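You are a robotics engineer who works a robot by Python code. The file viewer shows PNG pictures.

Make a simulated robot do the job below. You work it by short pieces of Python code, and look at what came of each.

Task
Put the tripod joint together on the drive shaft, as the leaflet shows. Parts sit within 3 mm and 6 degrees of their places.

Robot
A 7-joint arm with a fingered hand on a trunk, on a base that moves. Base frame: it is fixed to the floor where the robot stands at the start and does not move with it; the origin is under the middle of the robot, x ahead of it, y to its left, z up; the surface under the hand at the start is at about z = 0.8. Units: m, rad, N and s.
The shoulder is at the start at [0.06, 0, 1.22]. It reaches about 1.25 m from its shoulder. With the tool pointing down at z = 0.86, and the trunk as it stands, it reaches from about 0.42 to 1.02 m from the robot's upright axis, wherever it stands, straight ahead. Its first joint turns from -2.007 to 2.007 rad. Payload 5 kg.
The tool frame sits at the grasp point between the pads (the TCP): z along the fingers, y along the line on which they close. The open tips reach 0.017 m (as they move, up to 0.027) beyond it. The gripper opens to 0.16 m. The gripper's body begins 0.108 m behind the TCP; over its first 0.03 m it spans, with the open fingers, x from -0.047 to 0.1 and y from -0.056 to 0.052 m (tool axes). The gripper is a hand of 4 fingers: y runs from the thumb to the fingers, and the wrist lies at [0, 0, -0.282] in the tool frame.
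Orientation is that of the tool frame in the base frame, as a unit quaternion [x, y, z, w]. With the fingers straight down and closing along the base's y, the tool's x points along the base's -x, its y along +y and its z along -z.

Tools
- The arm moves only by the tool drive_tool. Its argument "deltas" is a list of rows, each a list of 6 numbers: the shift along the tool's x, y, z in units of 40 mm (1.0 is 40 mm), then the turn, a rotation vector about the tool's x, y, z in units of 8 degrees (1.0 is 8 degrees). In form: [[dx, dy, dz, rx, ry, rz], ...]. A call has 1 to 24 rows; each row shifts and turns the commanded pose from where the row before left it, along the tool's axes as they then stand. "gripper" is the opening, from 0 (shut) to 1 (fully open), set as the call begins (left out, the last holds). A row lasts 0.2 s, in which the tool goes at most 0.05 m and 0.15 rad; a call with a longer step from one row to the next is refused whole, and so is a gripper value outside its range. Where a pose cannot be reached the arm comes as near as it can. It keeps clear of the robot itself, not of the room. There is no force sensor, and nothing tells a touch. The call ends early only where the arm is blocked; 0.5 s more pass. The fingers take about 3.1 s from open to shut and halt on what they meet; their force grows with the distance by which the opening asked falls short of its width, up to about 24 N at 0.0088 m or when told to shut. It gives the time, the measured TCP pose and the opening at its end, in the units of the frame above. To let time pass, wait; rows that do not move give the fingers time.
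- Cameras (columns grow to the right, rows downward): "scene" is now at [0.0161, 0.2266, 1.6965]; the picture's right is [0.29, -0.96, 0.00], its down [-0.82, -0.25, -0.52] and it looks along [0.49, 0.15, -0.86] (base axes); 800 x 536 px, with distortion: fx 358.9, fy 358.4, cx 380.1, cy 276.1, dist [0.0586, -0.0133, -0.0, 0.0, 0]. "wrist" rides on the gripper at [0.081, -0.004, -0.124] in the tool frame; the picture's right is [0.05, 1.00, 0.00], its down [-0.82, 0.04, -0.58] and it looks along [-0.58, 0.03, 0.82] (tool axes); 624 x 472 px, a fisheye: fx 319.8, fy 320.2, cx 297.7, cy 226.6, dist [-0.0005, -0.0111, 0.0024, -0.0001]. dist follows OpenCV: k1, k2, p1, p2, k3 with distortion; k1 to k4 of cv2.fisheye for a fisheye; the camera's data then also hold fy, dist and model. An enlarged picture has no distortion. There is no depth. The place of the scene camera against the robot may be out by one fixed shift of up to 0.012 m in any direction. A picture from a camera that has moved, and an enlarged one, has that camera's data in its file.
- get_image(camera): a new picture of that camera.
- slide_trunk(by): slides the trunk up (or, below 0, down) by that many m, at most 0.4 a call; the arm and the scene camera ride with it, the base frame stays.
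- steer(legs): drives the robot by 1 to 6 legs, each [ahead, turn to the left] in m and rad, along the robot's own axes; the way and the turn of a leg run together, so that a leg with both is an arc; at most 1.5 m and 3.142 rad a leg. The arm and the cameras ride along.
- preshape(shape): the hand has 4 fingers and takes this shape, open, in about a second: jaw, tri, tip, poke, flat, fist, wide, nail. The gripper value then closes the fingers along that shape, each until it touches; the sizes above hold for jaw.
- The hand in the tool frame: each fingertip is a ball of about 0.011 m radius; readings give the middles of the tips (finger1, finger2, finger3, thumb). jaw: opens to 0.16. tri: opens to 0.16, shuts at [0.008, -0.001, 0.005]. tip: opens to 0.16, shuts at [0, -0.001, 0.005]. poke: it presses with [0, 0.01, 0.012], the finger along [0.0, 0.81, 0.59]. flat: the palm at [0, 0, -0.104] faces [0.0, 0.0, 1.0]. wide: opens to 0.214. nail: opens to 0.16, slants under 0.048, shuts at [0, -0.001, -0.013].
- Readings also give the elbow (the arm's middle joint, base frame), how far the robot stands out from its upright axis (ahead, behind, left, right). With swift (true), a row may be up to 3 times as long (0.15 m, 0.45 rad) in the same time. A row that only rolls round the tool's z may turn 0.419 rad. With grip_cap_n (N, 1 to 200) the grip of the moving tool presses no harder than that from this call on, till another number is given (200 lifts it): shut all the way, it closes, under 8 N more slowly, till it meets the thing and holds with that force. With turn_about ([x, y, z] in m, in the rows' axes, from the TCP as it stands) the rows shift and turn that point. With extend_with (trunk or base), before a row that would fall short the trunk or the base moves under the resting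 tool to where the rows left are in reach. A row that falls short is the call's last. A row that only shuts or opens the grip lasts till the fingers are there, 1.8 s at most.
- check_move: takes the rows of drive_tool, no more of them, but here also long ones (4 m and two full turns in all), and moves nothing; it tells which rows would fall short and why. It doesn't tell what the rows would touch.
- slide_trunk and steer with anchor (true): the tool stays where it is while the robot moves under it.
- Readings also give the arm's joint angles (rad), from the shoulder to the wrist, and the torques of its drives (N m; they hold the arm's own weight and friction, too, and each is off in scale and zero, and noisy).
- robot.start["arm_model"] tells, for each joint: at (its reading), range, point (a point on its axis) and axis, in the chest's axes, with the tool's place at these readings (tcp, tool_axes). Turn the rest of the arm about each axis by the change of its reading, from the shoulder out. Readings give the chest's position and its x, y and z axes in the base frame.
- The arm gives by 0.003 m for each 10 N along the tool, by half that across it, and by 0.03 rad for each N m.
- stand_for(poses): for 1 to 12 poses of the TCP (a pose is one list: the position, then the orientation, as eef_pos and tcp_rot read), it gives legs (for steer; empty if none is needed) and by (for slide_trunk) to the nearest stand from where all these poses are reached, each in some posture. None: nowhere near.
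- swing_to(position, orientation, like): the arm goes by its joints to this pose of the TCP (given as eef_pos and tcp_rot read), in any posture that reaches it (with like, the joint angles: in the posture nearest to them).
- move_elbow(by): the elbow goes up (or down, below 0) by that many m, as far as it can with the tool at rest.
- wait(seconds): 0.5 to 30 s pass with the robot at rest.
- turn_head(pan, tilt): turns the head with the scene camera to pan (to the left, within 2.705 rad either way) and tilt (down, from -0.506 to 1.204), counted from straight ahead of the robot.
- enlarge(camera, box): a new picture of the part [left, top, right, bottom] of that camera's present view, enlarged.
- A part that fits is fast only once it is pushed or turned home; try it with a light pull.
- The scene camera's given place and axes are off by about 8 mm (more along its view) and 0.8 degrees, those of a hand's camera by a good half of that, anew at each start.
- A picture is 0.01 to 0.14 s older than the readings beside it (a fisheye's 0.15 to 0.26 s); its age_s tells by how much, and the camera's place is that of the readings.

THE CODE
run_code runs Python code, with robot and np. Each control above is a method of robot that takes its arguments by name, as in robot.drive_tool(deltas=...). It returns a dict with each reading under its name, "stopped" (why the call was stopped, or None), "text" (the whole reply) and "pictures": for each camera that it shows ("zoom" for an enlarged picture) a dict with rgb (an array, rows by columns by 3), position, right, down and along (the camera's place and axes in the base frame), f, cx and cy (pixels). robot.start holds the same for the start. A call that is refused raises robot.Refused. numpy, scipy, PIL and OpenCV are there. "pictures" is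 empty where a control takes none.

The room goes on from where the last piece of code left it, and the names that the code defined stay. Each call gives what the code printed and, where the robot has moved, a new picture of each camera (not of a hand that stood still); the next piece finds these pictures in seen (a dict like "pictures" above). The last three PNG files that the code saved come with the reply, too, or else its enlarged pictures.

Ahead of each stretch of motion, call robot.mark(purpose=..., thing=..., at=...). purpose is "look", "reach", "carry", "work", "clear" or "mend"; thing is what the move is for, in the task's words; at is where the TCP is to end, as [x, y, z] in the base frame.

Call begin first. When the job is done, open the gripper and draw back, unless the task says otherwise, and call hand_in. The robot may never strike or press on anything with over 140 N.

Request:
begin()

```text
The code runs in /workdir/runs/start0.
clock: 0.0
eef_pos: [0.6275, 0.1189, 1.2305]
tcp_rot: [0.0, 1.0, 0.0, 0.0]
opening: 0.1601
shape: jaw
fingertips: [[0.0307, 0.0903, 0.007], [0.0002, 0.0895, 0.0072], [-0.0299, 0.0898, 0.0063], [0.0003, -0.0921, 0.0039]]
joint angles: [0.019, 0.236, 0.265, 1.845, -0.07, 1.07, -1.299]
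joint torques: [0.55, -18.48, 3.81, -15.98, -0.15, -0.03, -0.12]
elbow: [0.2196, 0.0101, 1.6951]
trunk travel left (down, up): [-0.575, 0.415]
robot x, y, heading: [0.001, 0.001, 0.003]
stands out: [0.687, 0.31, 0.352, 0.35]
chest position: [0.0005, -0.0001, 1.2184]
chest axes: [[1.0, 0.0, -0.0001], [0.0, 1.0, -0.0001], [0.0001, 0.0001, 1.0]]
head pan, tilt: [0.297, 1.028]
at 0 s; pictures: scene, wrist
```

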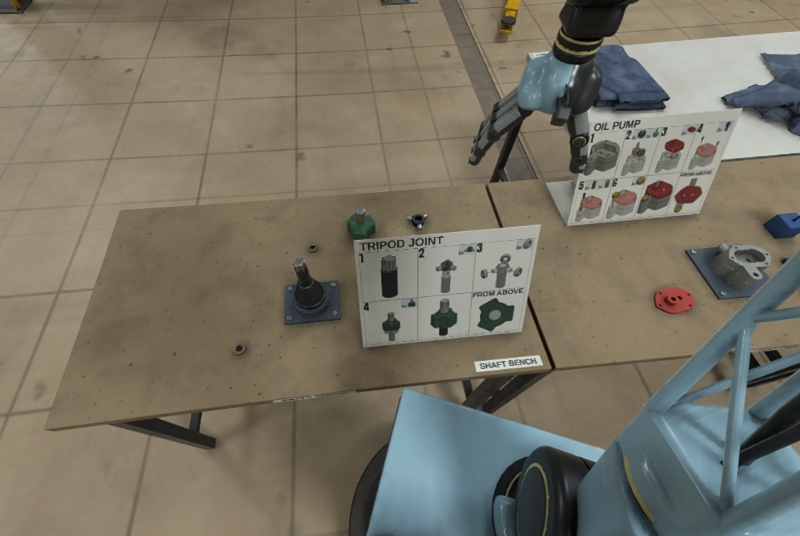

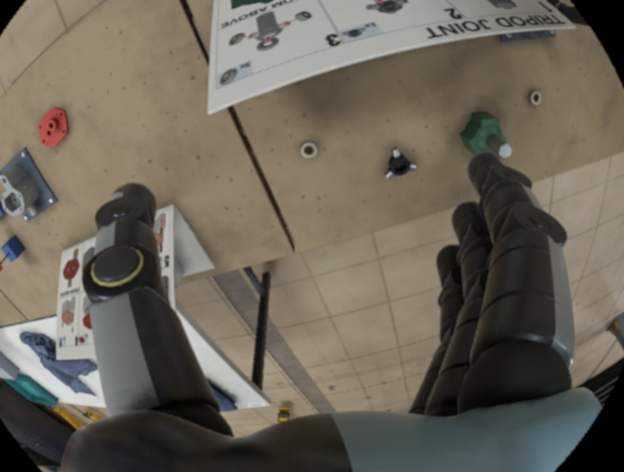

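```python
print(robot.start.keys())
print(robot.start['arm_model'])
for k,v in robot.start['pictures'].items():
    print(k,{a:b for a,b in v.items() if a!='rgb'})
from PIL import Image
def zoom(cam,box,name):
    r=robot.enlarge(camera=cam,box=box)
    p=r['pictures']['zoom']
    Image.fromarray(p['rgb']).save(name)
    print(name,p['rgb'].shape,{a:b for a,b in p.items() if a!='rgb'})
    return p
z1=zoom('scene',[345,215,555,355],'leaf.png')
z2=zoom('scene',[350,235,450,302],'leaf2.png')
z3=zoom('scene',[440,230,540,297],'leaf3.png')
```

```text
dict_keys(['stopped', 'text', 'clock', 'eef_pos', 'tcp_rot', 'opening', 'shape', 'fingertips', 'joint angles', 'joint torques', 'elbow', 'trunk travel left (down, up)', 'robot x, y, heading', 'stands out', 'chest position', 'chest axes', 'head pan, tilt', 'pictures', 'arm_model'])
{'at': [0.01937, 0.23492, 0.26477, 1.84551, -0.06964, 1.07024, -1.29905], 'range': [[-1.95477, 1.95477], [-0.31416, 2.70526], [-2.56563, 2.56563], [0.03491, 2.56563], [-2.86234, 2.86234], [-2.00713, 2.00713], [-3.00197, 3.00197]], 'point': [[0.0599, -0.0001, -0.0999], [0.0599, -0.0001, 0.0001], [0.0948, -0.0008, 0.1457], [0.2168, 0.0081, 0.4759], [0.3622, 0.0455, 0.4429], [0.627, 0.1193, 0.2926], [0.627, 0.1193, 0.2226]], 'axis': [[0.0001, 0.0001, -1.0], [0.0194, 0.9998, 0.0001], [0.2326, -0.0046, 0.9726], [-0.2358, 0.9699, 0.061], [0.8451, 0.2356, -0.4799], [-0.2686, 0.9633, -0.0001], [0.0001, -0.0001, -1.0]], 'slides': [False, False, False, False, False, False, False], 'tcp': [0.627, 0.1193, 0.0108], 'tool_axes': [[-1.0, -0.0001, -0.0001], [-0.0001, 1.0, -0.0001], [0.0001, -0.0001, -1.0]]}
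scene {'position': array([0.0161, 0.2266, 1.6965]), 'right': array([ 2.919e-01, -9.565e-01,  1.000e-04]), 'down': array([-0.8192, -0.25  , -0.5161]), 'along': array([ 0.4936,  0.1506, -0.8565]), 'f': 358.9, 'cx': 380.1, 'cy': 276.1, 'fy': 358.4, 'dist': array([ 0.0586, -0.0133, -0.    ,  0.    ,  0.    ]), 'model': 'radial', 'age_s': 0.04}
wrist {'position': array([0.5459, 0.1156, 1.3534]), 'right': array([-5.200e-02,  9.987e-01, -7.000e-04]), 'down': array([0.8158, 0.0428, 0.5768]), 'along': array([ 0.576 ,  0.0295, -0.8169]), 'f': 319.8, 'cx': 297.7, 'cy': 226.6, 'fy': 320.2, 'dist': array([-0.0005, -0.0111,  0.0024, -0.0001]), 'model': 'fisheye', 'age_s': 0.217}
leaf.png (538, 800, 3) {'position': array([0.0161, 0.2266, 1.6965]), 'right': array([ 2.919e-01, -9.565e-01,  1.000e-04]), 'down': array([-0.8192, -0.25  , -0.5161]), 'along': array([ 0.4936,  0.1506, -0.8565]), 'f': 1380.0, 'cx': 135.4, 'cy': 234.6, 'age_s': 0.04}
leaf2.png (538, 800, 3) {'position': array([0.0161, 0.2266, 1.6965]), 'right': array([ 2.919e-01, -9.565e-01,  1.000e-04]), 'down': array([-0.8192, -0.25  , -0.5161]), 'along': array([ 0.4936,  0.1506, -0.8565]), 'f': 2877.0, 'cx': 240.9, 'cy': 329.4, 'age_s': 0.04}
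leaf3.png (538, 800, 3) {'position': array([0.0161, 0.2266, 1.6965]), 'right': array([ 2.919e-01, -9.565e-01,  1.000e-04]), 'down': array([-0.8192, -0.25  , -0.5161]), 'along': array([ 0.4936,  0.1506, -0.8565]), 'f': 2880.5, 'cx': -474.7, 'cy': 369.7, 'age_s': 0.04}
at 0 s; pictures: leaf.png, leaf2.png, leaf3.png
```

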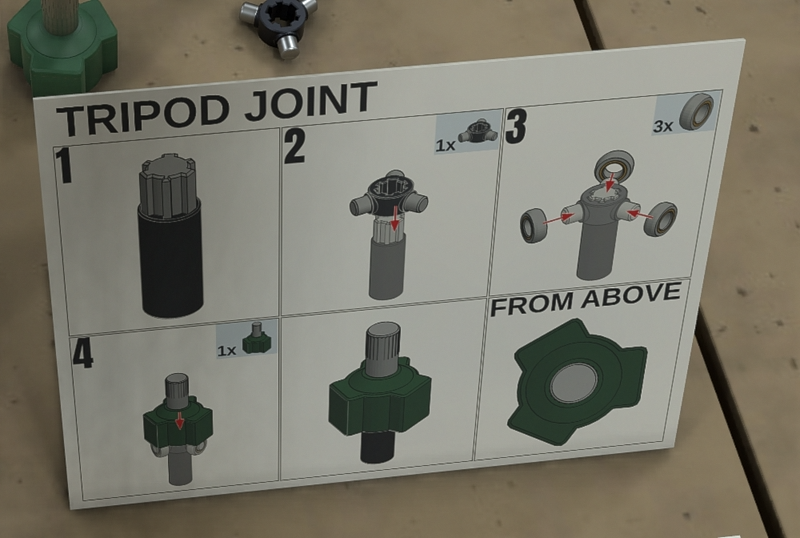

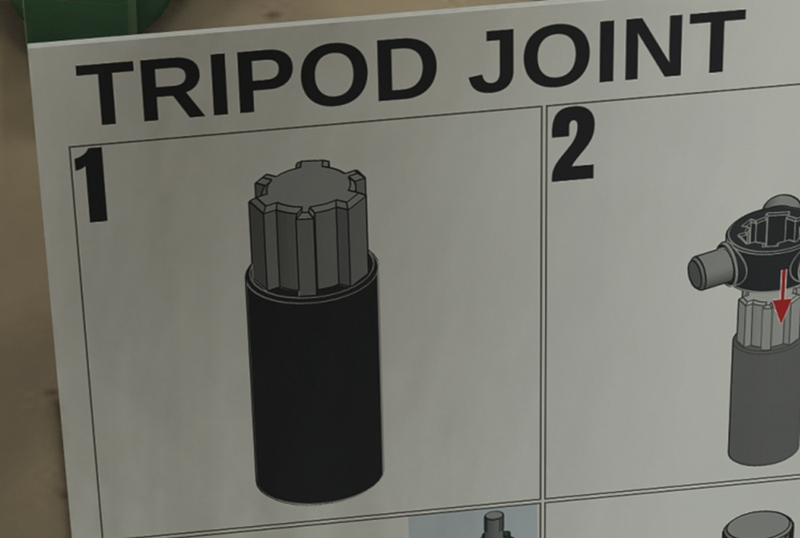

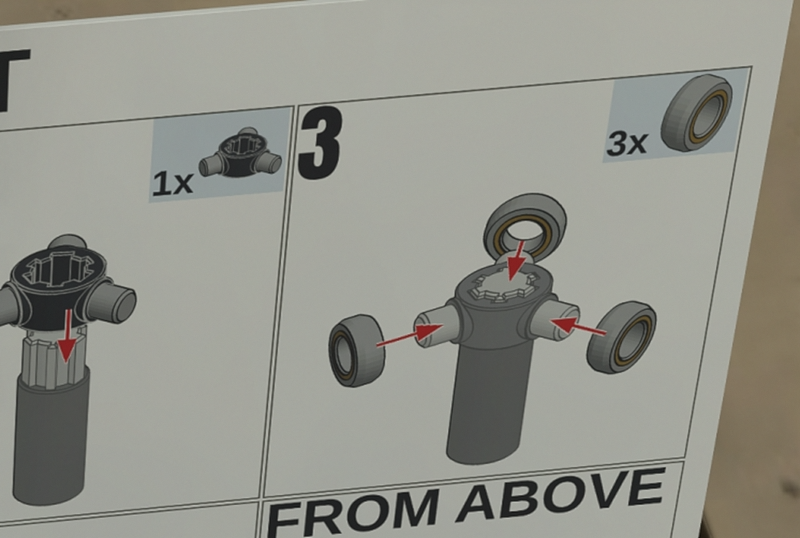

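```python
z1=zoom('scene',[270,245,360,330],'a.png')
z2=zoom('scene',[340,195,440,250],'b.png')
z3=zoom('scene',[360,285,530,350],'c.png')
```

```text
a.png (538, 800, 3) {'position': array([0.0161, 0.2266, 1.6965]), 'right': array([ 2.919e-01, -9.565e-01,  1.000e-04]), 'down': array([-0.8192, -0.25  , -0.5161]), 'along': array([ 0.4936,  0.1506, -0.8565]), 'f': 2269.7, 'cx': 809.6, 'cy': 196.5, 'age_s': 0.04}
b.png (538, 800, 3) {'position': array([0.0161, 0.2266, 1.6965]), 'right': array([ 2.919e-01, -9.565e-01,  1.000e-04]), 'down': array([-0.8192, -0.25  , -0.5161]), 'along': array([ 0.4936,  0.1506, -0.8565]), 'f': 2876.0, 'cx': 320.9, 'cy': 697.9, 'age_s': 0.04}
c.png (538, 800, 3) {'position': array([0.0161, 0.2266, 1.6965]), 'right': array([ 2.919e-01, -9.565e-01,  1.000e-04]), 'down': array([-0.8192, -0.25  , -0.5161]), 'along': array([ 0.4936,  0.1506, -0.8565]), 'f': 1703.2, 'cx': 95.3, 'cy': 72.7, 'age_s': 0.04}
at 0 s; pictures: a.png, b.png, c.png
```

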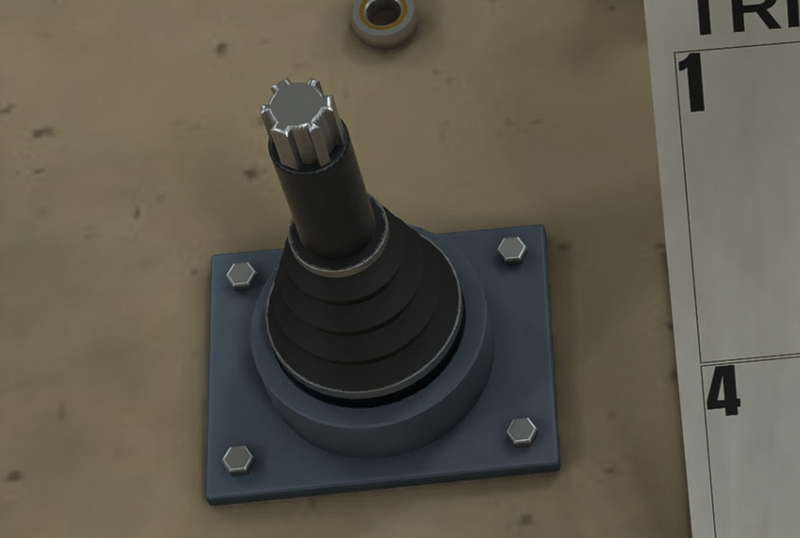

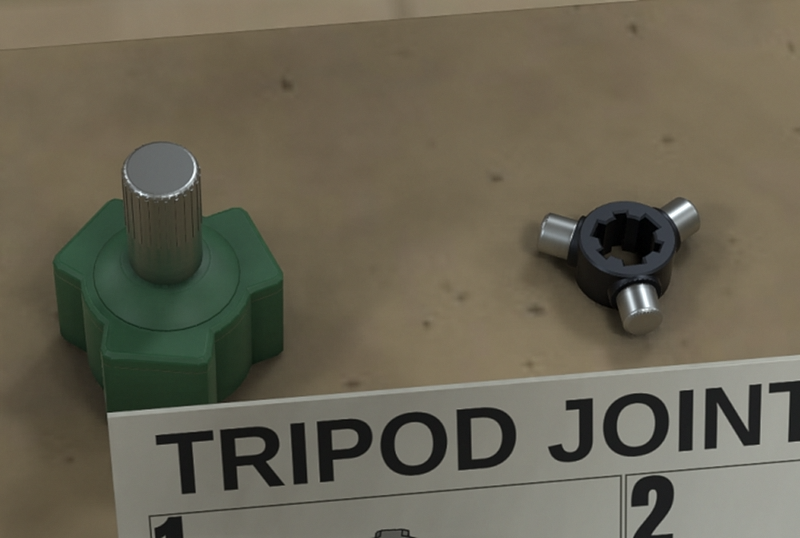

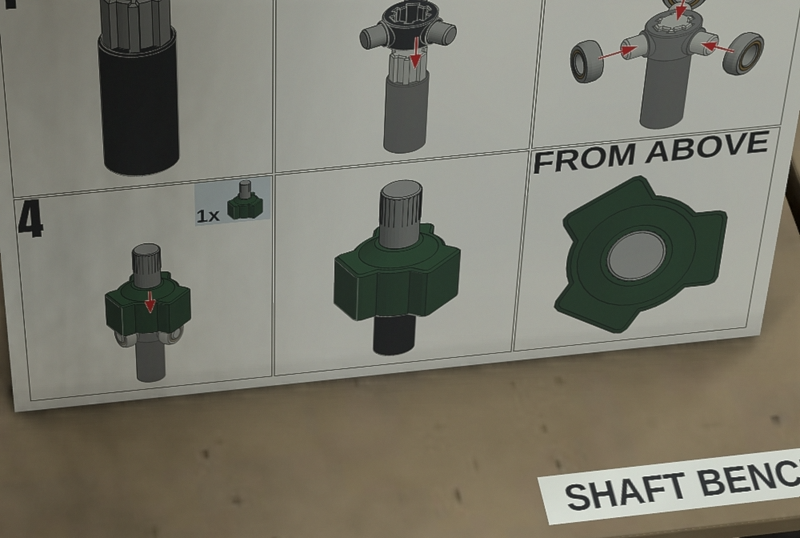

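```python
z1=zoom('wrist',[365,135,435,190],'a.png')
z2=zoom('wrist',[450,80,560,170],'b.png')
z3=zoom('wrist',[280,125,340,175],'c.png')
```

```text
a.png (624, 624, 3) {'position': array([0.5459, 0.1156, 1.3534]), 'right': array([-5.200e-02,  9.987e-01, -7.000e-04]), 'down': array([0.8158, 0.0428, 0.5768]), 'along': array([ 0.576 ,  0.0295, -0.8169]), 'f': 2327.8, 'cx': -487.4, 'cy': 814.1, 'age_s': 0.217}
b.png (624, 624, 3) {'position': array([0.5459, 0.1156, 1.3534]), 'right': array([-5.200e-02,  9.987e-01, -7.000e-04]), 'down': array([0.8158, 0.0428, 0.5768]), 'along': array([ 0.576 ,  0.0295, -0.8169]), 'f': 904.6, 'cx': -472.6, 'cy': 705.7, 'age_s': 0.217}
c.png (624, 624, 3) {'position': array([0.5459, 0.1156, 1.3534]), 'right': array([-5.200e-02,  9.987e-01, -7.000e-04]), 'down': array([0.8158, 0.0428, 0.5768]), 'along': array([ 0.576 ,  0.0295, -0.8169]), 'f': 2327.8, 'cx': 218.2, 'cy': 885.9, 'age_s': 0.217}
at 0 s; pictures: a.png, b.png, c.png
```

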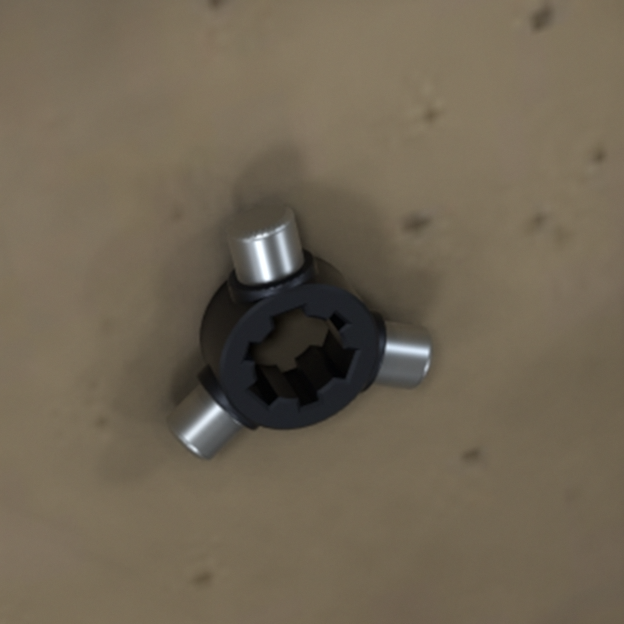

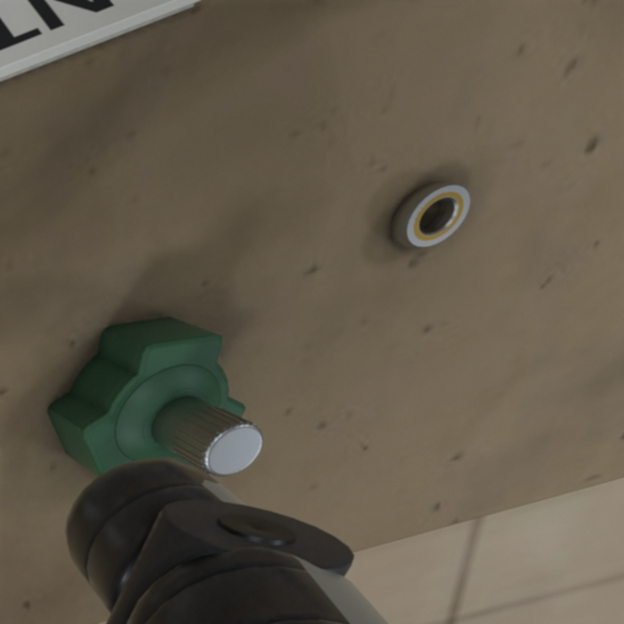

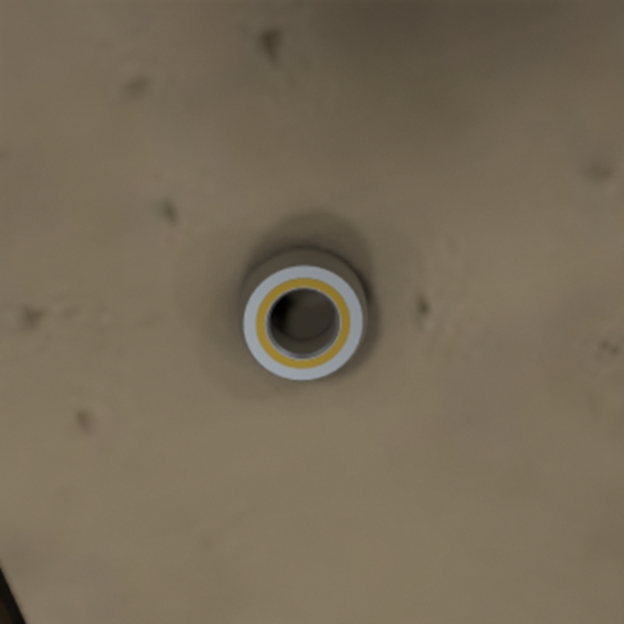

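```python
import cv2
from scipy.spatial.transform import Rotation as Rot
from scipy.optimize import least_squares
np.set_printoptions(precision=4,suppress=True,linewidth=160)
def camR(p): return np.array([p['right'],p['down'],p['along']]).T
def ray(p,uv):
    u,v=uv; f=p['f']; fy=p.get('fy',f)
    x=(u-p['cx'])/f; y=(v-p['cy'])/fy
    m=p.get('model')
    if m=='fisheye':
        q=cv2.fisheye.undistortPoints(np.array([[[x,y]]],float),np.eye(3),np.array(p['dist'],float))[0,0]; x,y=q
    elif m=='radial':
        q=cv2.undistortPoints(np.array([[[x,y]]],float),np.eye(3),np.array(p['dist'],float))[0,0]; x,y=q
    d=camR(p)@np.array([x,y,1.]); return np.array(p['position']),d/np.linalg.norm(d)
def proj(p,P):
    P=np.atleast_2d(P); c=(P-np.array(p['position']))@camR(p)
    x=c[:,0]/c[:,2]; y=c[:,1]/c[:,2]; m=p.get('model')
    if m=='fisheye':
        r=np.hypot(c[:,0],c[:,1])+1e-12; th=np.arctan2(r,c[:,2]); k=p['dist']
        td=th*(1+k[0]*th**2+k[1]*th**4+k[2]*th**6+k[3]*th**8); x=c[:,0]/r*td; y=c[:,1]/r*td
    elif m=='radial':
        k=p['dist']; r2=x*x+y*y; s=1+k[0]*r2+k[1]*r2*r2+k[4]*r2**3; x=x*s;y=y*s
    return np.stack([x*p['f']+p['cx'],y*p.get('fy',p['f'])+p['cy']],1)
def onz(p,uv,z):
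    o,d=ray(p,uv); return o+d*(z-o[2])/d[2]
def tri(obs):
    A=np.zeros((3,3));b=np.zeros(3)
    rs=[ray(p,uv) for p,uv in obs]
    for o,d in rs:
        M=np.eye(3)-np.outer(d,d);A+=M;b+=M@o
    X=np.linalg.solve(A,b)
    return X,[float(np.linalg.norm(np.cross(X-o,d))) for o,d in rs]
S0=robot.start['pictures']['scene'];W0=robot.start['pictures']['wrist']
def Z(cam,box):
    return robot.enlarge(camera=cam,box=box)['pictures']['zoom']
def save(p,name): Image.fromarray(p['rgb']).save(name)
sa=Z('scene',[270,245,360,330]); sb=Z('scene',[340,195,440,250])
wa=Z('wrist',[365,135,435,190]); wb=Z('wrist',[450,80,560,170]); wc=Z('wrist',[280,125,340,175])
print('spider',tri([(sb,(626,234)),(wa,(302,356))]))
print('housing top',tri([(sb,(161,168)),(wb,(235,449))]))
print('roller',tri([(sa,(383,10)),(wb,(438,215))]))
for z in (0.78,0.8,0.82):
    print(z,onz(wc,(303,322),z),onz(S0,(239,349),z),onz(S0,(313,247),z))
```

```text
spider (array([0.7855, 0.332 , 0.7915]), [0.000884038757853582, 0.0008840387578534278])
housing top (array([0.6896, 0.4953, 0.8836]), [0.0025162431499840573, 0.0025162431499839858])
roller (array([0.5853, 0.622 , 0.7843]), [0.0025011369390586223, 0.0025011369390590885])
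0.78 [0.7716 0.1489 0.78  ] [0.2215 0.6773 0.78  ] [0.5848 0.6195 0.78  ]
0.8 [0.7637 0.1477 0.8   ] [0.217  0.6675 0.8   ] [0.5724 0.6109 0.8   ]
0.82 [0.7558 0.1466 0.82  ] [0.2125 0.6577 0.82  ] [0.5599 0.6023 0.82  ]
at 0 s; pictures: 013_zoom.png, 014_zoom.png, 015_zoom.png
```

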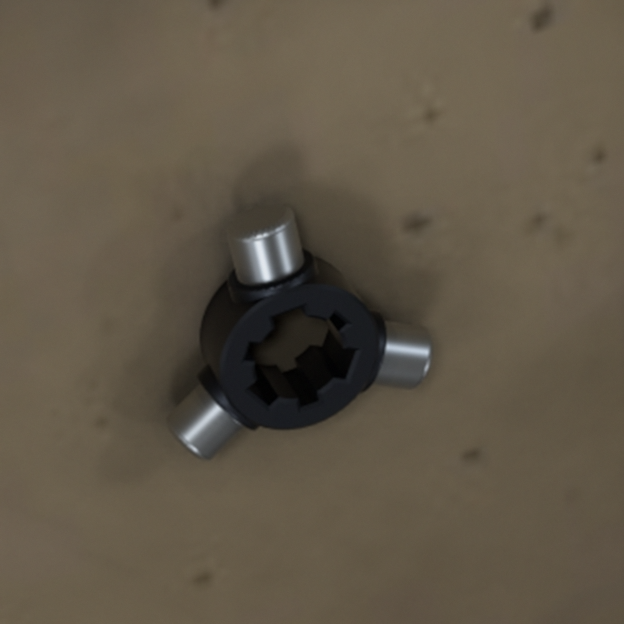

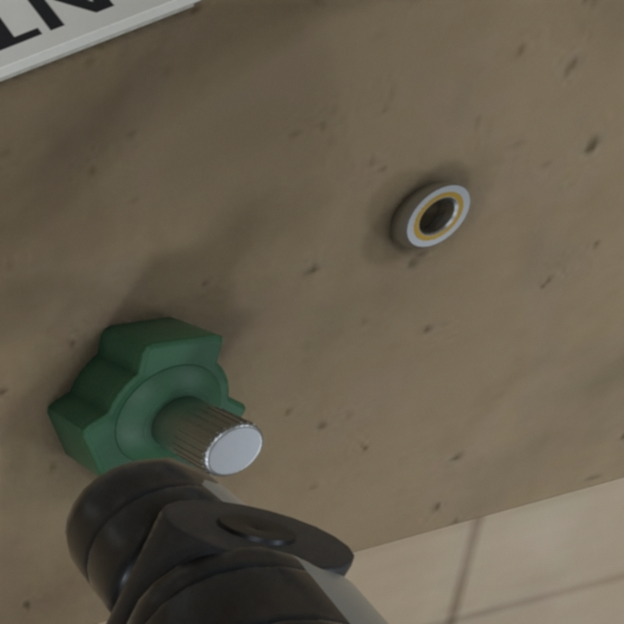

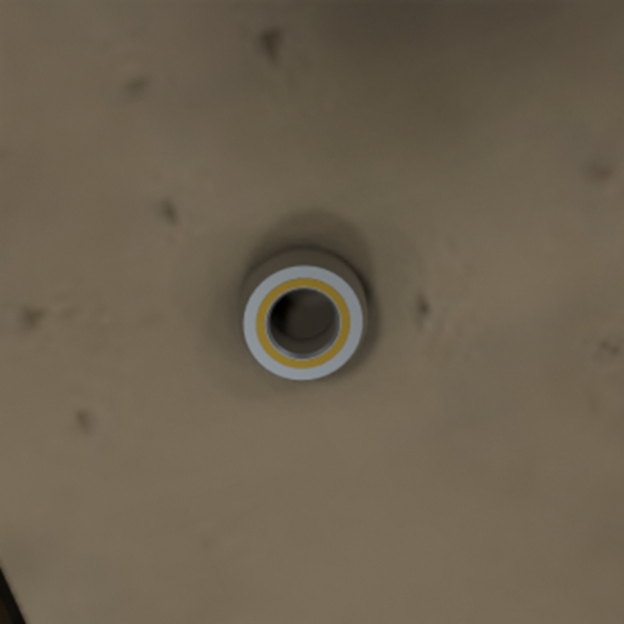

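```python
def ortho(p,z,x0,x1,y0,y1,res):
    xs=np.arange(x1,x0,-res); ys=np.arange(y1,y0,-res)
    Y,X=np.meshgrid(ys,xs)
    P=np.stack([X.ravel(),Y.ravel(),np.full(X.size,z)],1)
    uv=proj(p,P).astype(np.float32).reshape(X.shape+(2,))
    return cv2.remap(p['rgb'],uv[...,0],uv[...,1],cv2.INTER_CUBIC)
im=ortho(S0,0.775,-0.3,1.1,-0.4,1.3,0.002).copy()
for x in np.arange(-0.2,1.11,0.2):
    r=int((1.1-x)/0.002); cv2.line(im,(0,r),(im.shape[1],r),(255,255,0),1); cv2.putText(im,'x%.1f'%x,(2,r-2),0,0.4,(255,255,0))
for y in np.arange(-0.4,1.3,0.2):
    c=int((1.3-y)/0.002); cv2.line(im,(c,0),(c,im.shape[0]),(255,255,0),1); cv2.putText(im,'y%.1f'%y,(c+2,12),0,0.4,(255,255,0))
Image.fromarray(im).save('a.png')
for n,uv in dict(c1=(46,429),c2=(120,210),c3=(487,184),c4=(551,369),l1=(363,348),l2=(521,332)).items(): print(n,onz(S0,uv,0.775))
print('leaf top', tri([(S0,(540,225)),(W0,(208,113))]), tri([(S0,(354,240)),(W0,(577,28))]))
pl=[onz(sa,uv,0.785) for uv in [(212,255),(545,226),(560,466),(207,499)]]
print(pl,np.mean(pl,0))
c=np.mean(pl,0)
for z in np.arange(0.9,1.02,0.01): print(round(z,3),onz(sa,(298,104),z))
w=Z('wrist',[490,0,600,80]);save(w,'b.png')
```

```text
c1 [-0.0714  1.0046  0.775 ]
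c2 [0.5405 1.2764 0.775 ]
c3 [1.0184 0.1399 0.775 ]
c4 [ 0.4091 -0.1107  0.775 ]
l1 [0.3193 0.3668 0.775 ]
l2 [ 0.4891 -0.0292  0.775 ]
leaf top (array([0.6294, 0.0305, 1.0449]), [0.0005075699809113578, 0.000507569980911248]) (array([0.4625, 0.4255, 1.054 ]), [0.0036926988677187128, 0.0036926988677186603])
[array([0.4307, 0.6416, 0.785 ]), array([0.4901, 0.4999, 0.785 ]), array([0.3778, 0.4512, 0.785 ]), array([0.3184, 0.5923, 0.785 ])] [0.4043 0.5462 0.785 ]
0.9 [0.4558 0.5854 0.9   ]
0.91 [0.4502 0.5809 0.91  ]
0.92 [0.4447 0.5764 0.92  ]
0.93 [0.4392 0.5719 0.93  ]
0.94 [0.4337 0.5674 0.94  ]
0.95 [0.4282 0.5629 0.95  ]
0.96 [0.4226 0.5584 0.96  ]
0.97 [0.4171 0.5539 0.97  ]
0.98 [0.4116 0.5494 0.98  ]
0.99 [0.4061 0.5449 0.99  ]
1.0 [0.4006 0.5404 1.    ]
1.01 [0.395  0.5359 1.01  ]
at 0 s; pictures: a.png, b.png
```

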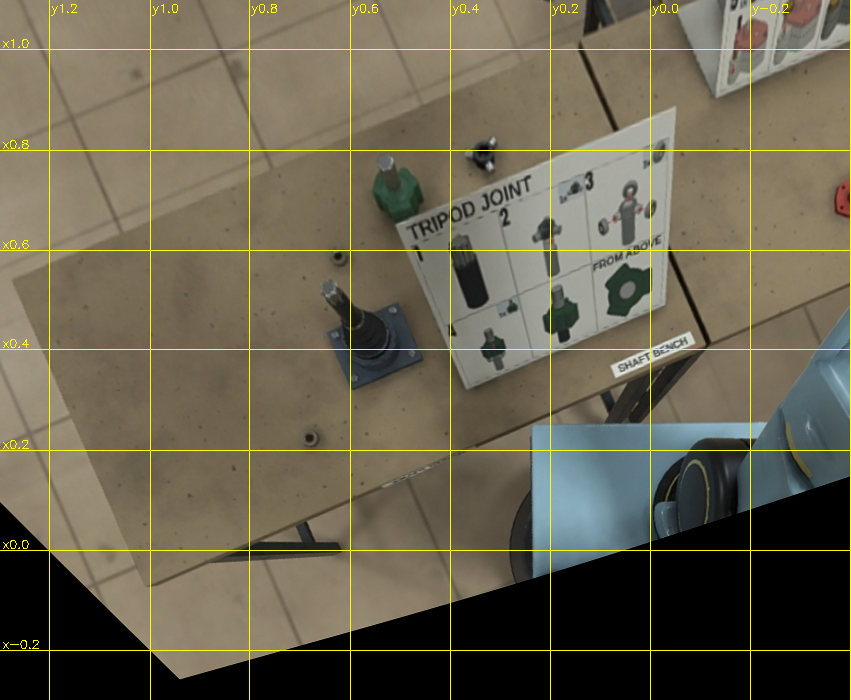

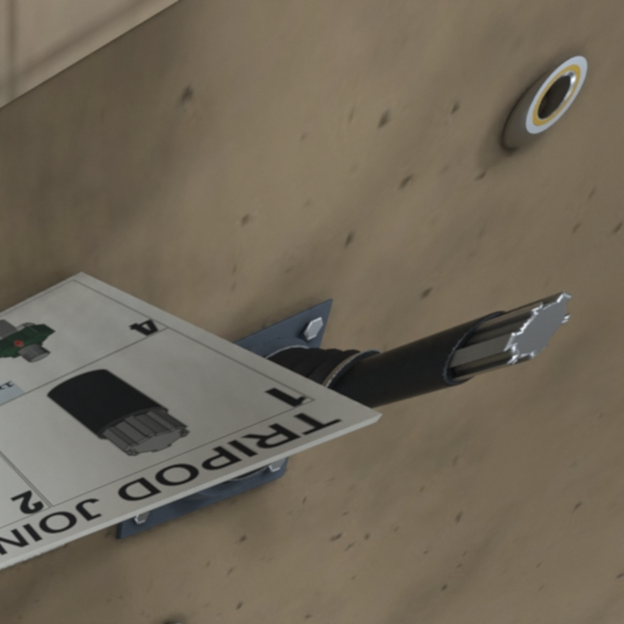

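```python
print('shaft top',tri([(sa,(298,104)),(w,(540,329))]))
print('rollerB',tri([(S0,(239,348.5)),(w,(556,95))]))
s1=Z('scene',[270,240,330,285]); s2=Z('scene',[388,198,448,243]); 
def orthoc(p,c,half,res):
    return ortho(p,c[2],c[0]-half,c[0]+half,c[1]-half,c[1]+half,res)
top=onz(sa,(298,104),0.99)
a=orthoc(s1,top,0.02,0.0001)
sp=onz(sb,(626,234),0.7915); b=orthoc(s2,sp,0.04,0.0002)
sp2=onz(wa,(302,356),0.7915); c=orthoc(wa,sp2,0.04,0.0002)
n=min(a.shape[0],b.shape[0],c.shape[0])
br=lambda x,g=0.6:(255*(x/255.)**g).astype(np.uint8)
Image.fromarray(np.hstack([a[:n],br(b[:n]),br(c[:n])])).save('a.png')
b=orthoc(s2,sp,0.02,0.0001);c=orthoc(wa,sp2,0.02,0.0001)
Image.fromarray(np.hstack([br(b[:n],0.45),br(c[:n],0.45)])).save('b.png')
```

```text
shaft top (array([0.4078, 0.547 , 0.9922]), [0.00350437589236301, 0.0035043758923630867])
rollerB (array([0.2242, 0.68  , 0.7844]), [0.004285368086036394, 0.004285368086036529])
at 0 s; pictures: a.png, b.png
```

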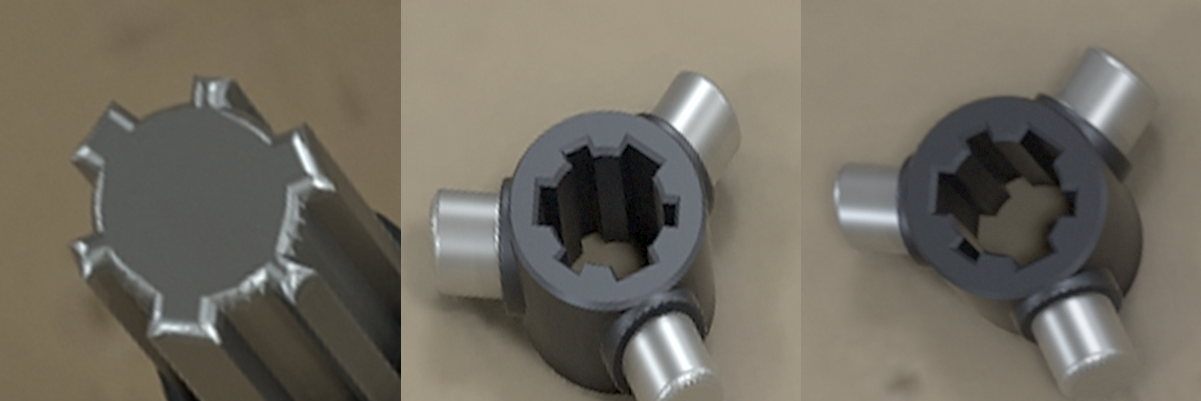

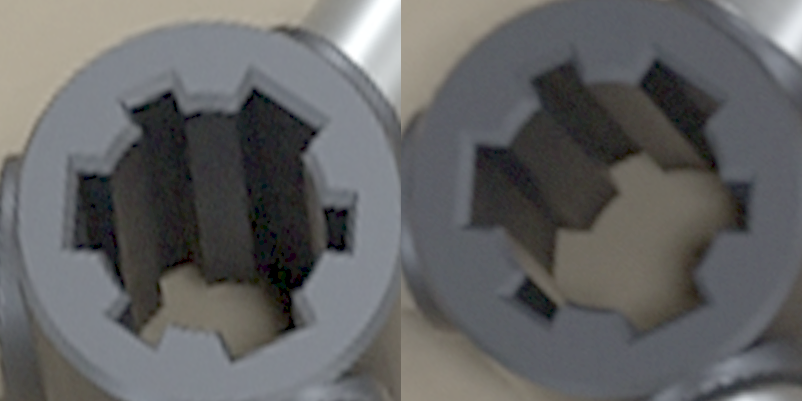

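```python
from scipy.spatial.transform import Slerp, RotationSpline
from scipy.interpolate import CubicSpline, PchipInterpolator
import json,pickle
deg=np.pi/180
def hd(a): return np.array([np.cos(a*deg),np.sin(a*deg),0.])
UP=np.array([0,0,1.])
def Rzx(z,x):
    z=np.array(z,float);z/=np.linalg.norm(z);x=np.array(x,float);x=x-z*(x@z);x/=np.linalg.norm(x)
    return Rot.from_matrix(np.array([x,np.cross(z,x),z]).T)
def Rdown(xa): return Rzx(-UP,hd(xa))
cmd={'p':np.array(robot.start['eef_pos']),'R':Rot.from_quat(robot.start['tcp_rot'])}
last=robot.start
AM=robot.start['arm_model']
def fk(q,chest=np.array([0.0005,-0.0001,1.2184])):
    R=np.eye(3);t=np.zeros(3);pts=[];axs=[]
    for i in range(7):
        a=np.array(AM['axis'][i]);a=a/np.linalg.norm(a);p=np.array(AM['point'][i])
        pts.append(R@p+t+chest);axs.append(R@a)
        Ri=Rot.from_rotvec(a*(q[i]-AM['at'][i])).as_matrix()
        t=t+R@(p-Ri@p);R=R@Ri
    return R@np.array(AM['tcp'])+t+chest, R@np.array(AM['tool_axes']).T, np.array(pts), np.array(axs)
def path(wps,v=0.035,wv=0.11,p0=None,R0=None,ease=True,nmin=1):
    """smooth path through waypoints [(p,R)...]; returns list of poses, one per row"""
    P=[cmd['p'] if p0 is None else p0]+[np.array(w[0],float) for w in wps]
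    Rs=[cmd['R'] if R0 is None else R0]+[w[1] for w in wps]
    s=[0]
    for i in range(1,len(P)):
        s.append(s[-1]+max(np.linalg.norm(P[i]-P[i-1])/v,(Rs[i-1].inv()*Rs[i]).magnitude()/wv,1e-3))
    s=np.array(s);P=np.array(P);RR=Rot.concatenate(Rs)
    if len(P)>2:
        fp=PchipInterpolator(s,P); fr=RotationSpline(s,RR)
    else:
        fp=lambda t:P[0]+np.outer(t/s[-1],P[1]-P[0]); fr=Slerp(s,RR)
    tt=np.linspace(0,s[-1],400);pp=fp(tt);rr=fr(tt)
    c=np.r_[0,np.cumsum(np.maximum(np.linalg.norm(np.diff(pp,axis=0),axis=1)/v,(rr[:-1].inv()*rr[1:]).magnitude()/wv)+1e-9)]
    L=c[-1]
    n=max(nmin,int(np.ceil(L+(1.5 if ease and L>1.5 else 0))))
    wgt=np.ones(n)
    if ease and n>=4: wgt[0]=0.45;wgt[1]=0.85;wgt[-1]=0.4;wgt[-2]=0.8
    f=np.cumsum(wgt)/wgt.sum()
    t=np.clip(np.interp(f*L,c,tt),0,s[-1])
    pp=fp(t);rr=fr(t)
    return [(pp[i],rr[i]) for i in range(n)]
def rows(poses,p0=None,R0=None):
    p=cmd['p'] if p0 is None else p0;R=cmd['R'] if R0 is None else R0;out=[]
    for q,Q in poses:
        out.append([float(a) for a in np.r_[R.inv().apply(q-p)/0.04,(R.inv()*Q).as_rotvec()/(8*deg)]]);p,R=q,Q
    return out
LOG=[]
def show(r):
    global last
    last=r;LOG.append({k:v for k,v in r.items() if k!='pictures'})
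    p=np.array(r['eef_pos']);R=Rot.from_quat(r['tcp_rot'])
    print('t',r['clock'],'stopped',r['stopped'],'pos',p,'err mm',(p-cmd['p'])*1e3,'rot err deg',(R*cmd['R'].inv()).as_rotvec()/deg,'open',r['opening'])
    print(' tips',r['fingertips']);print(' q',r['joint angles'],'tau',r['joint torques'],'elbow',r['elbow'],'chest',r['chest position'])
def drive(poses,**kw):
    rw=rows(poses);assert len(rw)<=24,len(rw)
    r=robot.drive_tool(deltas=rw,**kw)
    cmd['p'],cmd['R']=np.array(poses[-1][0]),poses[-1][1]
    show(r);return r
spc=np.array([0.7855,0.332,0.7915])
Rg=Rdown(117)
hov=spc+0.00775*hd(207)+np.array([0,0,0.10])
P1=path([(np.array([0.73,0.255,1.13]),Rdown(140)),(hov,Rg)])
print(len(P1));print(robot.check_move(deltas=rows(P1))['text'])
print(robot.check_move(deltas=rows([(hov,Rg),(hov-[0,0,0.1],Rg),(hov+[0,0,0.2],Rg),(np.array([0.405,0.546,1.1]),Rdown(83.5)),(np.array([0.405,0.546,0.98]),Rdown(83.5))])))
```

```text
16
every row is in reach
fingertips at the last pose, as now bent (base frame): [[0.845, 0.396, 0.885], [0.858, 0.37, 0.885], [0.872, 0.343, 0.885], [0.696, 0.287, 0.888]]
{'stopped': None, 'text': 'every row is in reach\nfingertips at the last pose, as now bent (base frame): [[0.497, 0.566, 0.973], [0.494, 0.536, 0.973], [0.491, 0.506, 0.973], [0.313, 0.557, 0.976]]', 'every row is in reach': '', 'fingertips at the last pose, as now bent (base frame)': [[0.497, 0.566, 0.973], [0.494, 0.536, 0.973], [0.491, 0.506, 0.973], [0.313, 0.557, 0.976]], 'pictures': {}}
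at 0 s; pictures: scene, wrist
```

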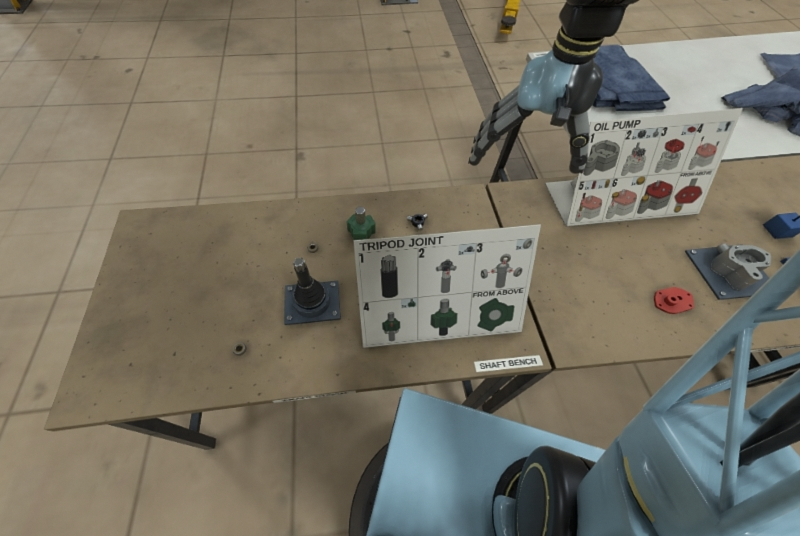

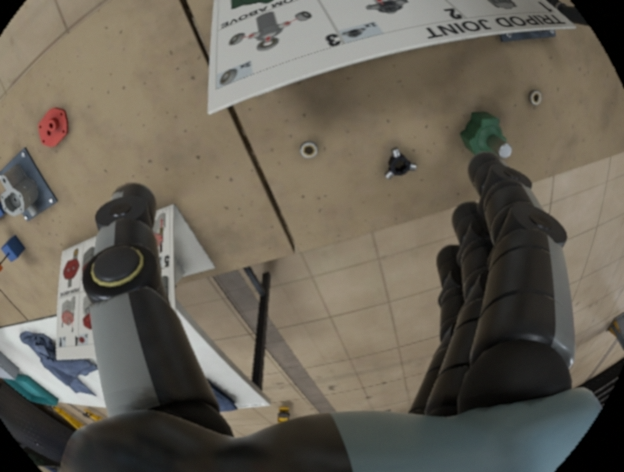

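```python
VIEWS={}
def tiles(cam,u0,v0,u1,v1):
    sx,sy=(130,87) if cam=='scene' else (104,104)
    W,H=(800,536) if cam=='scene' else (624,472)
    nx=max(1,int(np.ceil((u1-u0-10)/(sx-10))));ny=max(1,int(np.ceil((v1-v0-10)/(sy-10))))
    out=[]
    for b in np.linspace(v0,max(v0,v1-sy),ny):
        for a in np.linspace(u0,max(u0,u1-sx),nx):
            out.append(Z(cam,[int(a),int(b),min(W,int(a)+sx),min(H,int(b)+sy)]))
    return out
VIEWS['s0']=dict(full=S0,tiles=tiles('scene',150,185,510,400),read=robot.start)
VIEWS['w0']=dict(full=W0,tiles=tiles('wrist',240,30,590,250),read=robot.start)
robot.mark(purpose='reach',thing='spider',at=[0.779,0.3285,0.79])
r=robot.preshape(shape='tip');show(r)
r=drive(P1,gripper=0.48)
print(r['text'])
```

```text
t 0.9 stopped None pos [0.6276 0.1189 1.2305] err mm [0.1 0.  0. ] rot err deg [0. 0. 0.] open 0.1601
 tips [[0.0301, 0.1224, -0.0147], [0.0002, 0.0895, 0.0072], [-0.0294, 0.123, -0.0146], [0.0, -0.093, 0.0044]]
 q [0.019, 0.236, 0.265, 1.845, -0.07, 1.07, -1.299] tau [-0.03, -18.31, 3.26, -14.69, -0.22, -0.22, 0.04] elbow [0.2196, 0.0101, 1.6951] chest [0.0005, -0.0001, 1.2184]
t 4.6 stopped None pos [0.7783 0.3299 0.8906] err mm [-0.2947  1.4184 -0.9   ] rot err deg [-0.0599 -0.0977 -0.3426] open 0.0771
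 tips [[0.0301, 0.1237, -0.0149], [0.0009, 0.049, 0.0059], [-0.0298, 0.1245, -0.0143], [0.0004, -0.052, 0.0047]]
 q [-0.407, 0.963, 0.04, 1.395, -0.051, 0.785, -0.003] tau [0.33, -33.44, 3.68, -13.09, -0.43, -0.33, -0.03] elbow [0.4594, 0.1739, 1.4689] chest [0.0007, 0.0002, 1.2184]
clock: 4.6
eef_pos: [0.7783, 0.3299, 0.8906]
tcp_rot: [0.525, 0.851, 0.0, 0.001]
opening: 0.0771
shape: tip
fingertips: [[0.0301, 0.1237, -0.0149], [0.0009, 0.049, 0.0059], [-0.0298, 0.1245, -0.0143], [0.0004, -0.052, 0.0047]]
joint angles: [-0.407, 0.963, 0.04, 1.395, -0.051, 0.785, -0.003]
joint torques: [0.33, -33.44, 3.68, -13.09, -0.43, -0.33, -0.03]
elbow: [0.4594, 0.1739, 1.4689]
joints allow a turn about the tool's z of: [3.665, -3.491]
trunk travel left (down, up): [-0.575, 0.415]
robot x, y, heading: [0.001, 0.001, 0.003]
stands out: [0.921, 0.31, 0.429, 0.35]
chest position: [0.0007, 0.0002, 1.2184]
chest axes: [[1.0, 0.0, -0.0003], [0.0, 1.0, -0.0003], [0.0003, 0.0003, 1.0]]
head pan, tilt: [0.297, 1.028]
at 5 s; pictures: scene, wrist, 040_zoom.png, 041_zoom.png, 042_zoom.png
```

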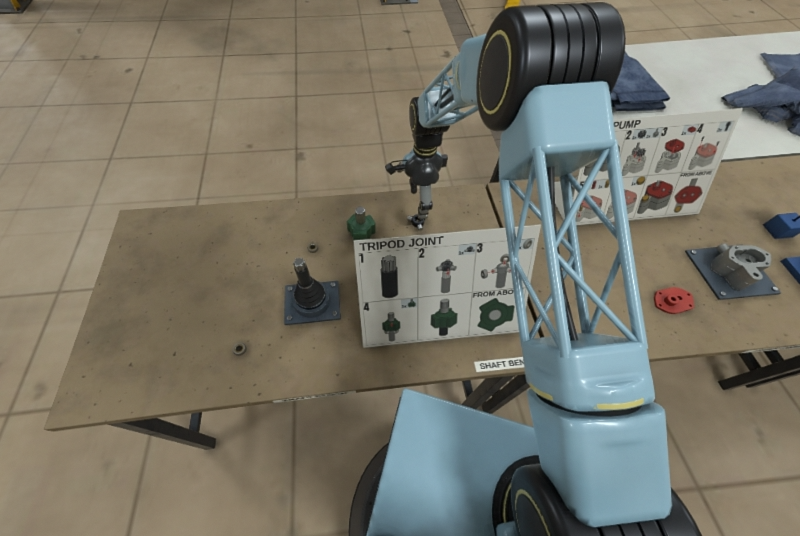

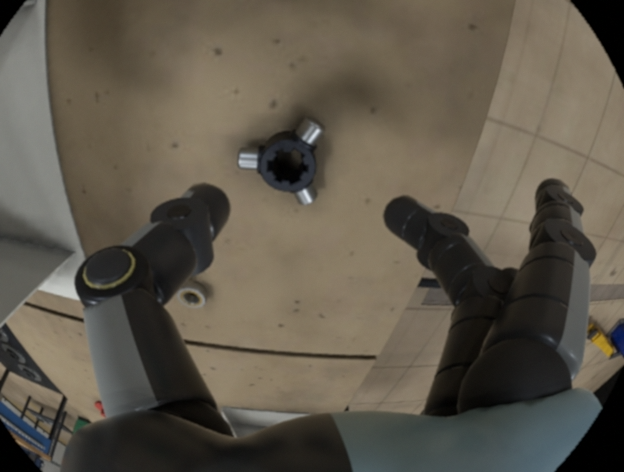

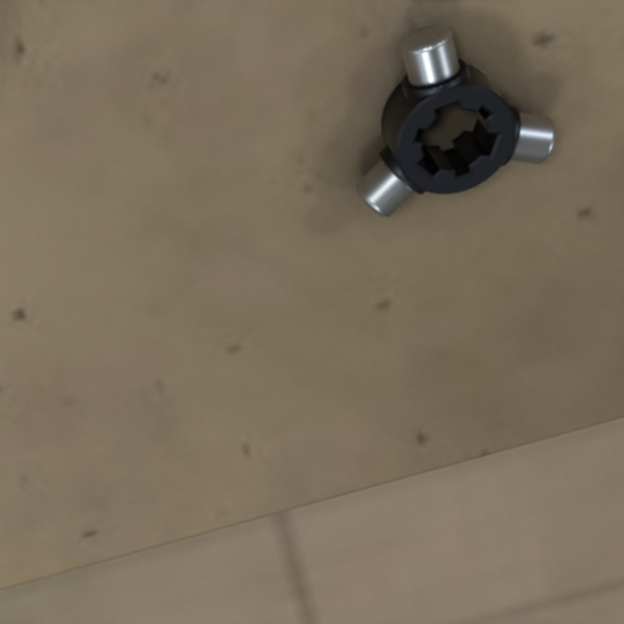

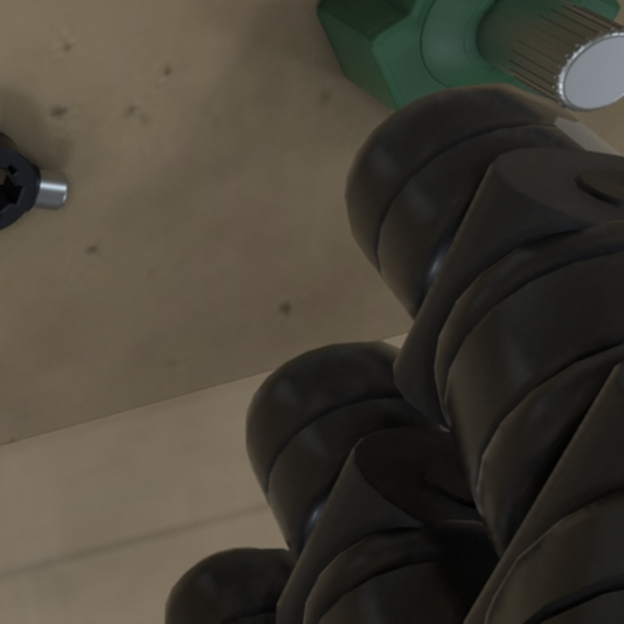

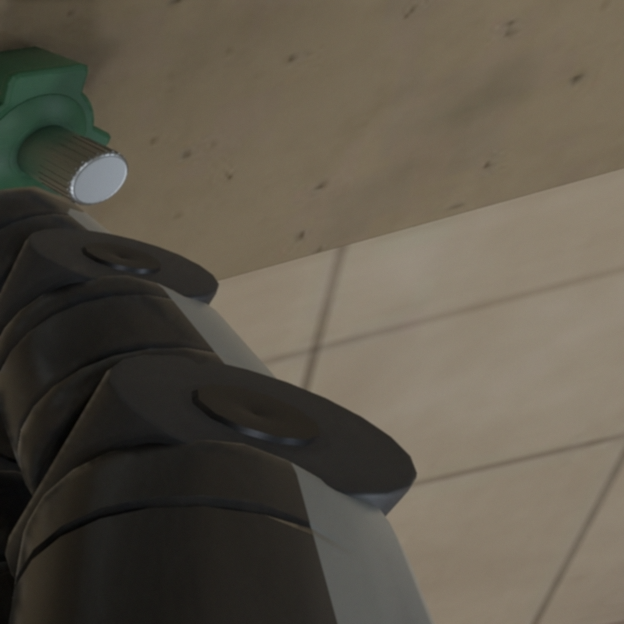

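```python
W1=seen['wrist'];S1=seen['scene']
def relcam(p,r):
    R=Rot.from_quat(r['tcp_rot']);return R.inv().apply(np.array(p['position'])-r['eef_pos']),R.inv().as_matrix()@camR(p)
print(relcam(W0,robot.start),relcam(W1,last),last['tcp_rot'],W1['position'],S1['position'],S1['along'])
VIEWS['w1']=dict(full=W1,tiles=tiles('wrist',60,0,520,370),read=last)
VIEWS['s1']=dict(full=S1,tiles=tiles('scene',270,140,510,330),read=last)
w1=Z('wrist',[230,110,334,214]);Image.fromarray(br(w1['rgb'],0.6)).save('a.png')
t1=Z('wrist',[140,165,244,269]);t2=Z('wrist',[375,180,479,284]);Image.fromarray(br(np.hstack([t1['rgb'],t2['rgb']]))).save('b.png')
s=Z('scene',[360,130,480,240]);save(s,'c.png')
```

```text
(array([ 0.0816, -0.0033, -0.1229]), array([[ 0.052 , -0.8158, -0.576 ],
       [ 0.9987,  0.0428,  0.0295],
       [ 0.0007, -0.5768,  0.8169]])) (array([ 0.0814, -0.0048, -0.1248]), array([[ 0.0564, -0.8147, -0.5772],
       [ 0.9984,  0.0472,  0.0307],
       [ 0.0022, -0.578 ,  0.816 ]])) [0.525, 0.851, 0.0, 0.001] [0.7373 0.4006 1.0153] [0.0164 0.2269 1.6965] [ 0.4934  0.1504 -0.8567]
at 5 s; pictures: a.png, b.png, c.png
```

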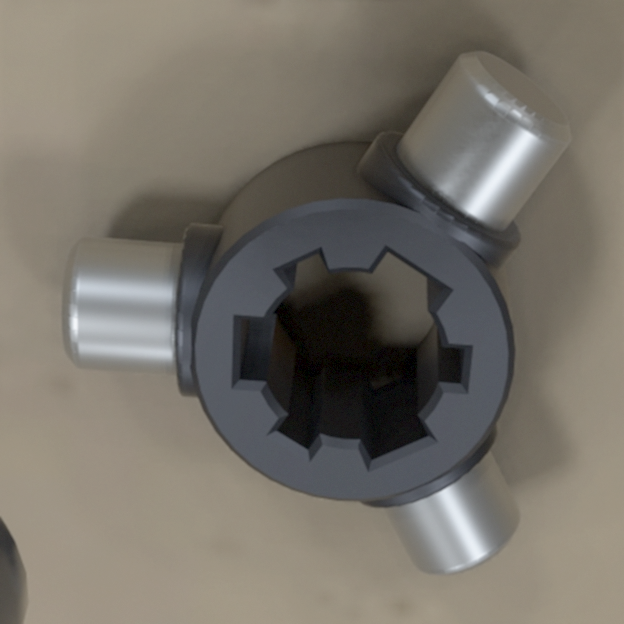

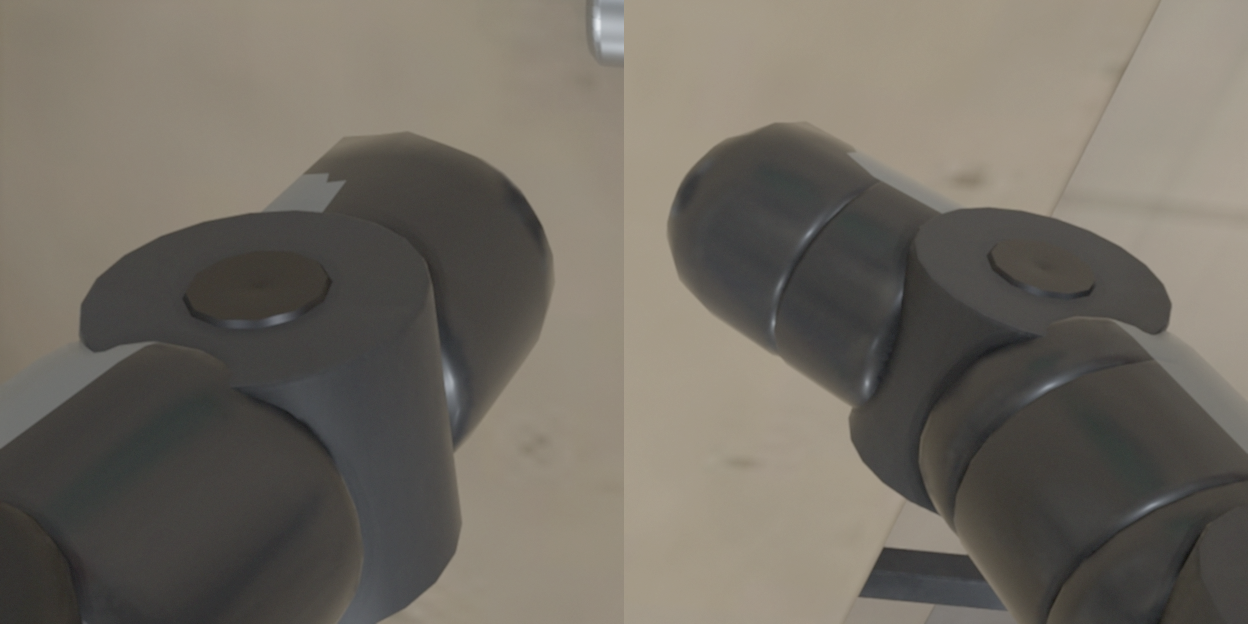

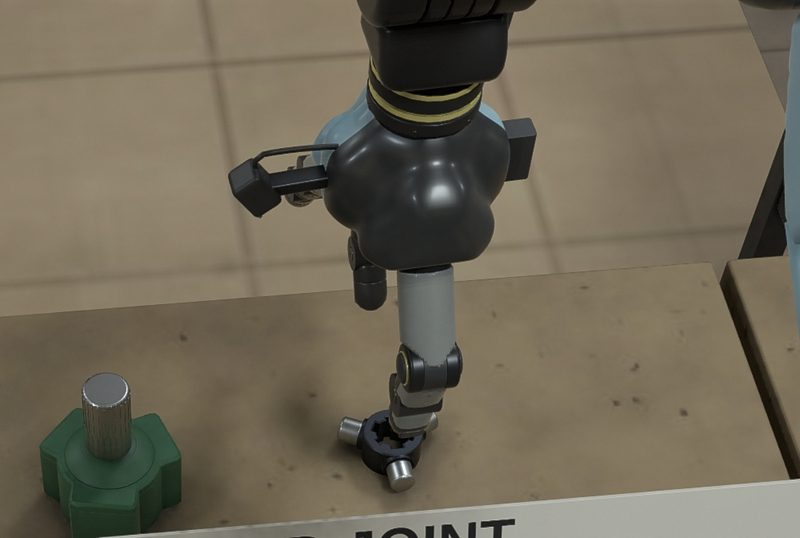

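```python
def mosaic(view,z,x0,x1,y0,y1,res,fix=lambda p:p):
    xs=np.arange(x1,x0,-res); ys=np.arange(y1,y0,-res)
    Y,X=np.meshgrid(ys,xs)
    P=np.stack([X.ravel(),Y.ravel(),np.full(X.size,z)],1)
    out=np.zeros(X.shape+(3,),np.float32);ws=np.zeros(X.shape,np.float32)
    for t in view['tiles']:
        t=fix(t)
        c=(P-t['position'])@camR(t)
        uv=proj(t,P).astype(np.float32).reshape(X.shape+(2,));H,W=t['rgb'].shape[:2]
        w=np.minimum(np.minimum(uv[...,0],W-1-uv[...,0]),np.minimum(uv[...,1],H-1-uv[...,1]))
        w=np.clip(w-2,0,60)*(c[:,2].reshape(X.shape)>0)
        if w.max()<=0: continue
        m=w>0;g=np.hypot(*np.gradient(uv[...,0]))[m].mean();sg=max(0.5,0.45*g)
        im=cv2.GaussianBlur(t['rgb'].astype(np.float32),(0,0),sg)
        im=cv2.remap(im,uv[...,0],uv[...,1],cv2.INTER_LINEAR)
        out+=im*w[...,None];ws+=w
    return out/np.maximum(ws,1e-6)[...,None],ws>0
BOX=(0.1,1.0,0.05,0.95);RES=0.0005;ZT=0.771
MO={k:mosaic(VIEWS[k],ZT,*BOX,RES) for k in VIEWS}
ims=[cv2.resize(MO[k][0],None,fx=0.33,fy=0.33,interpolation=cv2.INTER_AREA) for k in ('s0','w0','w1')]
Image.fromarray(np.hstack(ims).astype(np.uint8)).save('a.png')
```

```text
at 5 s; pictures: a.png
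```

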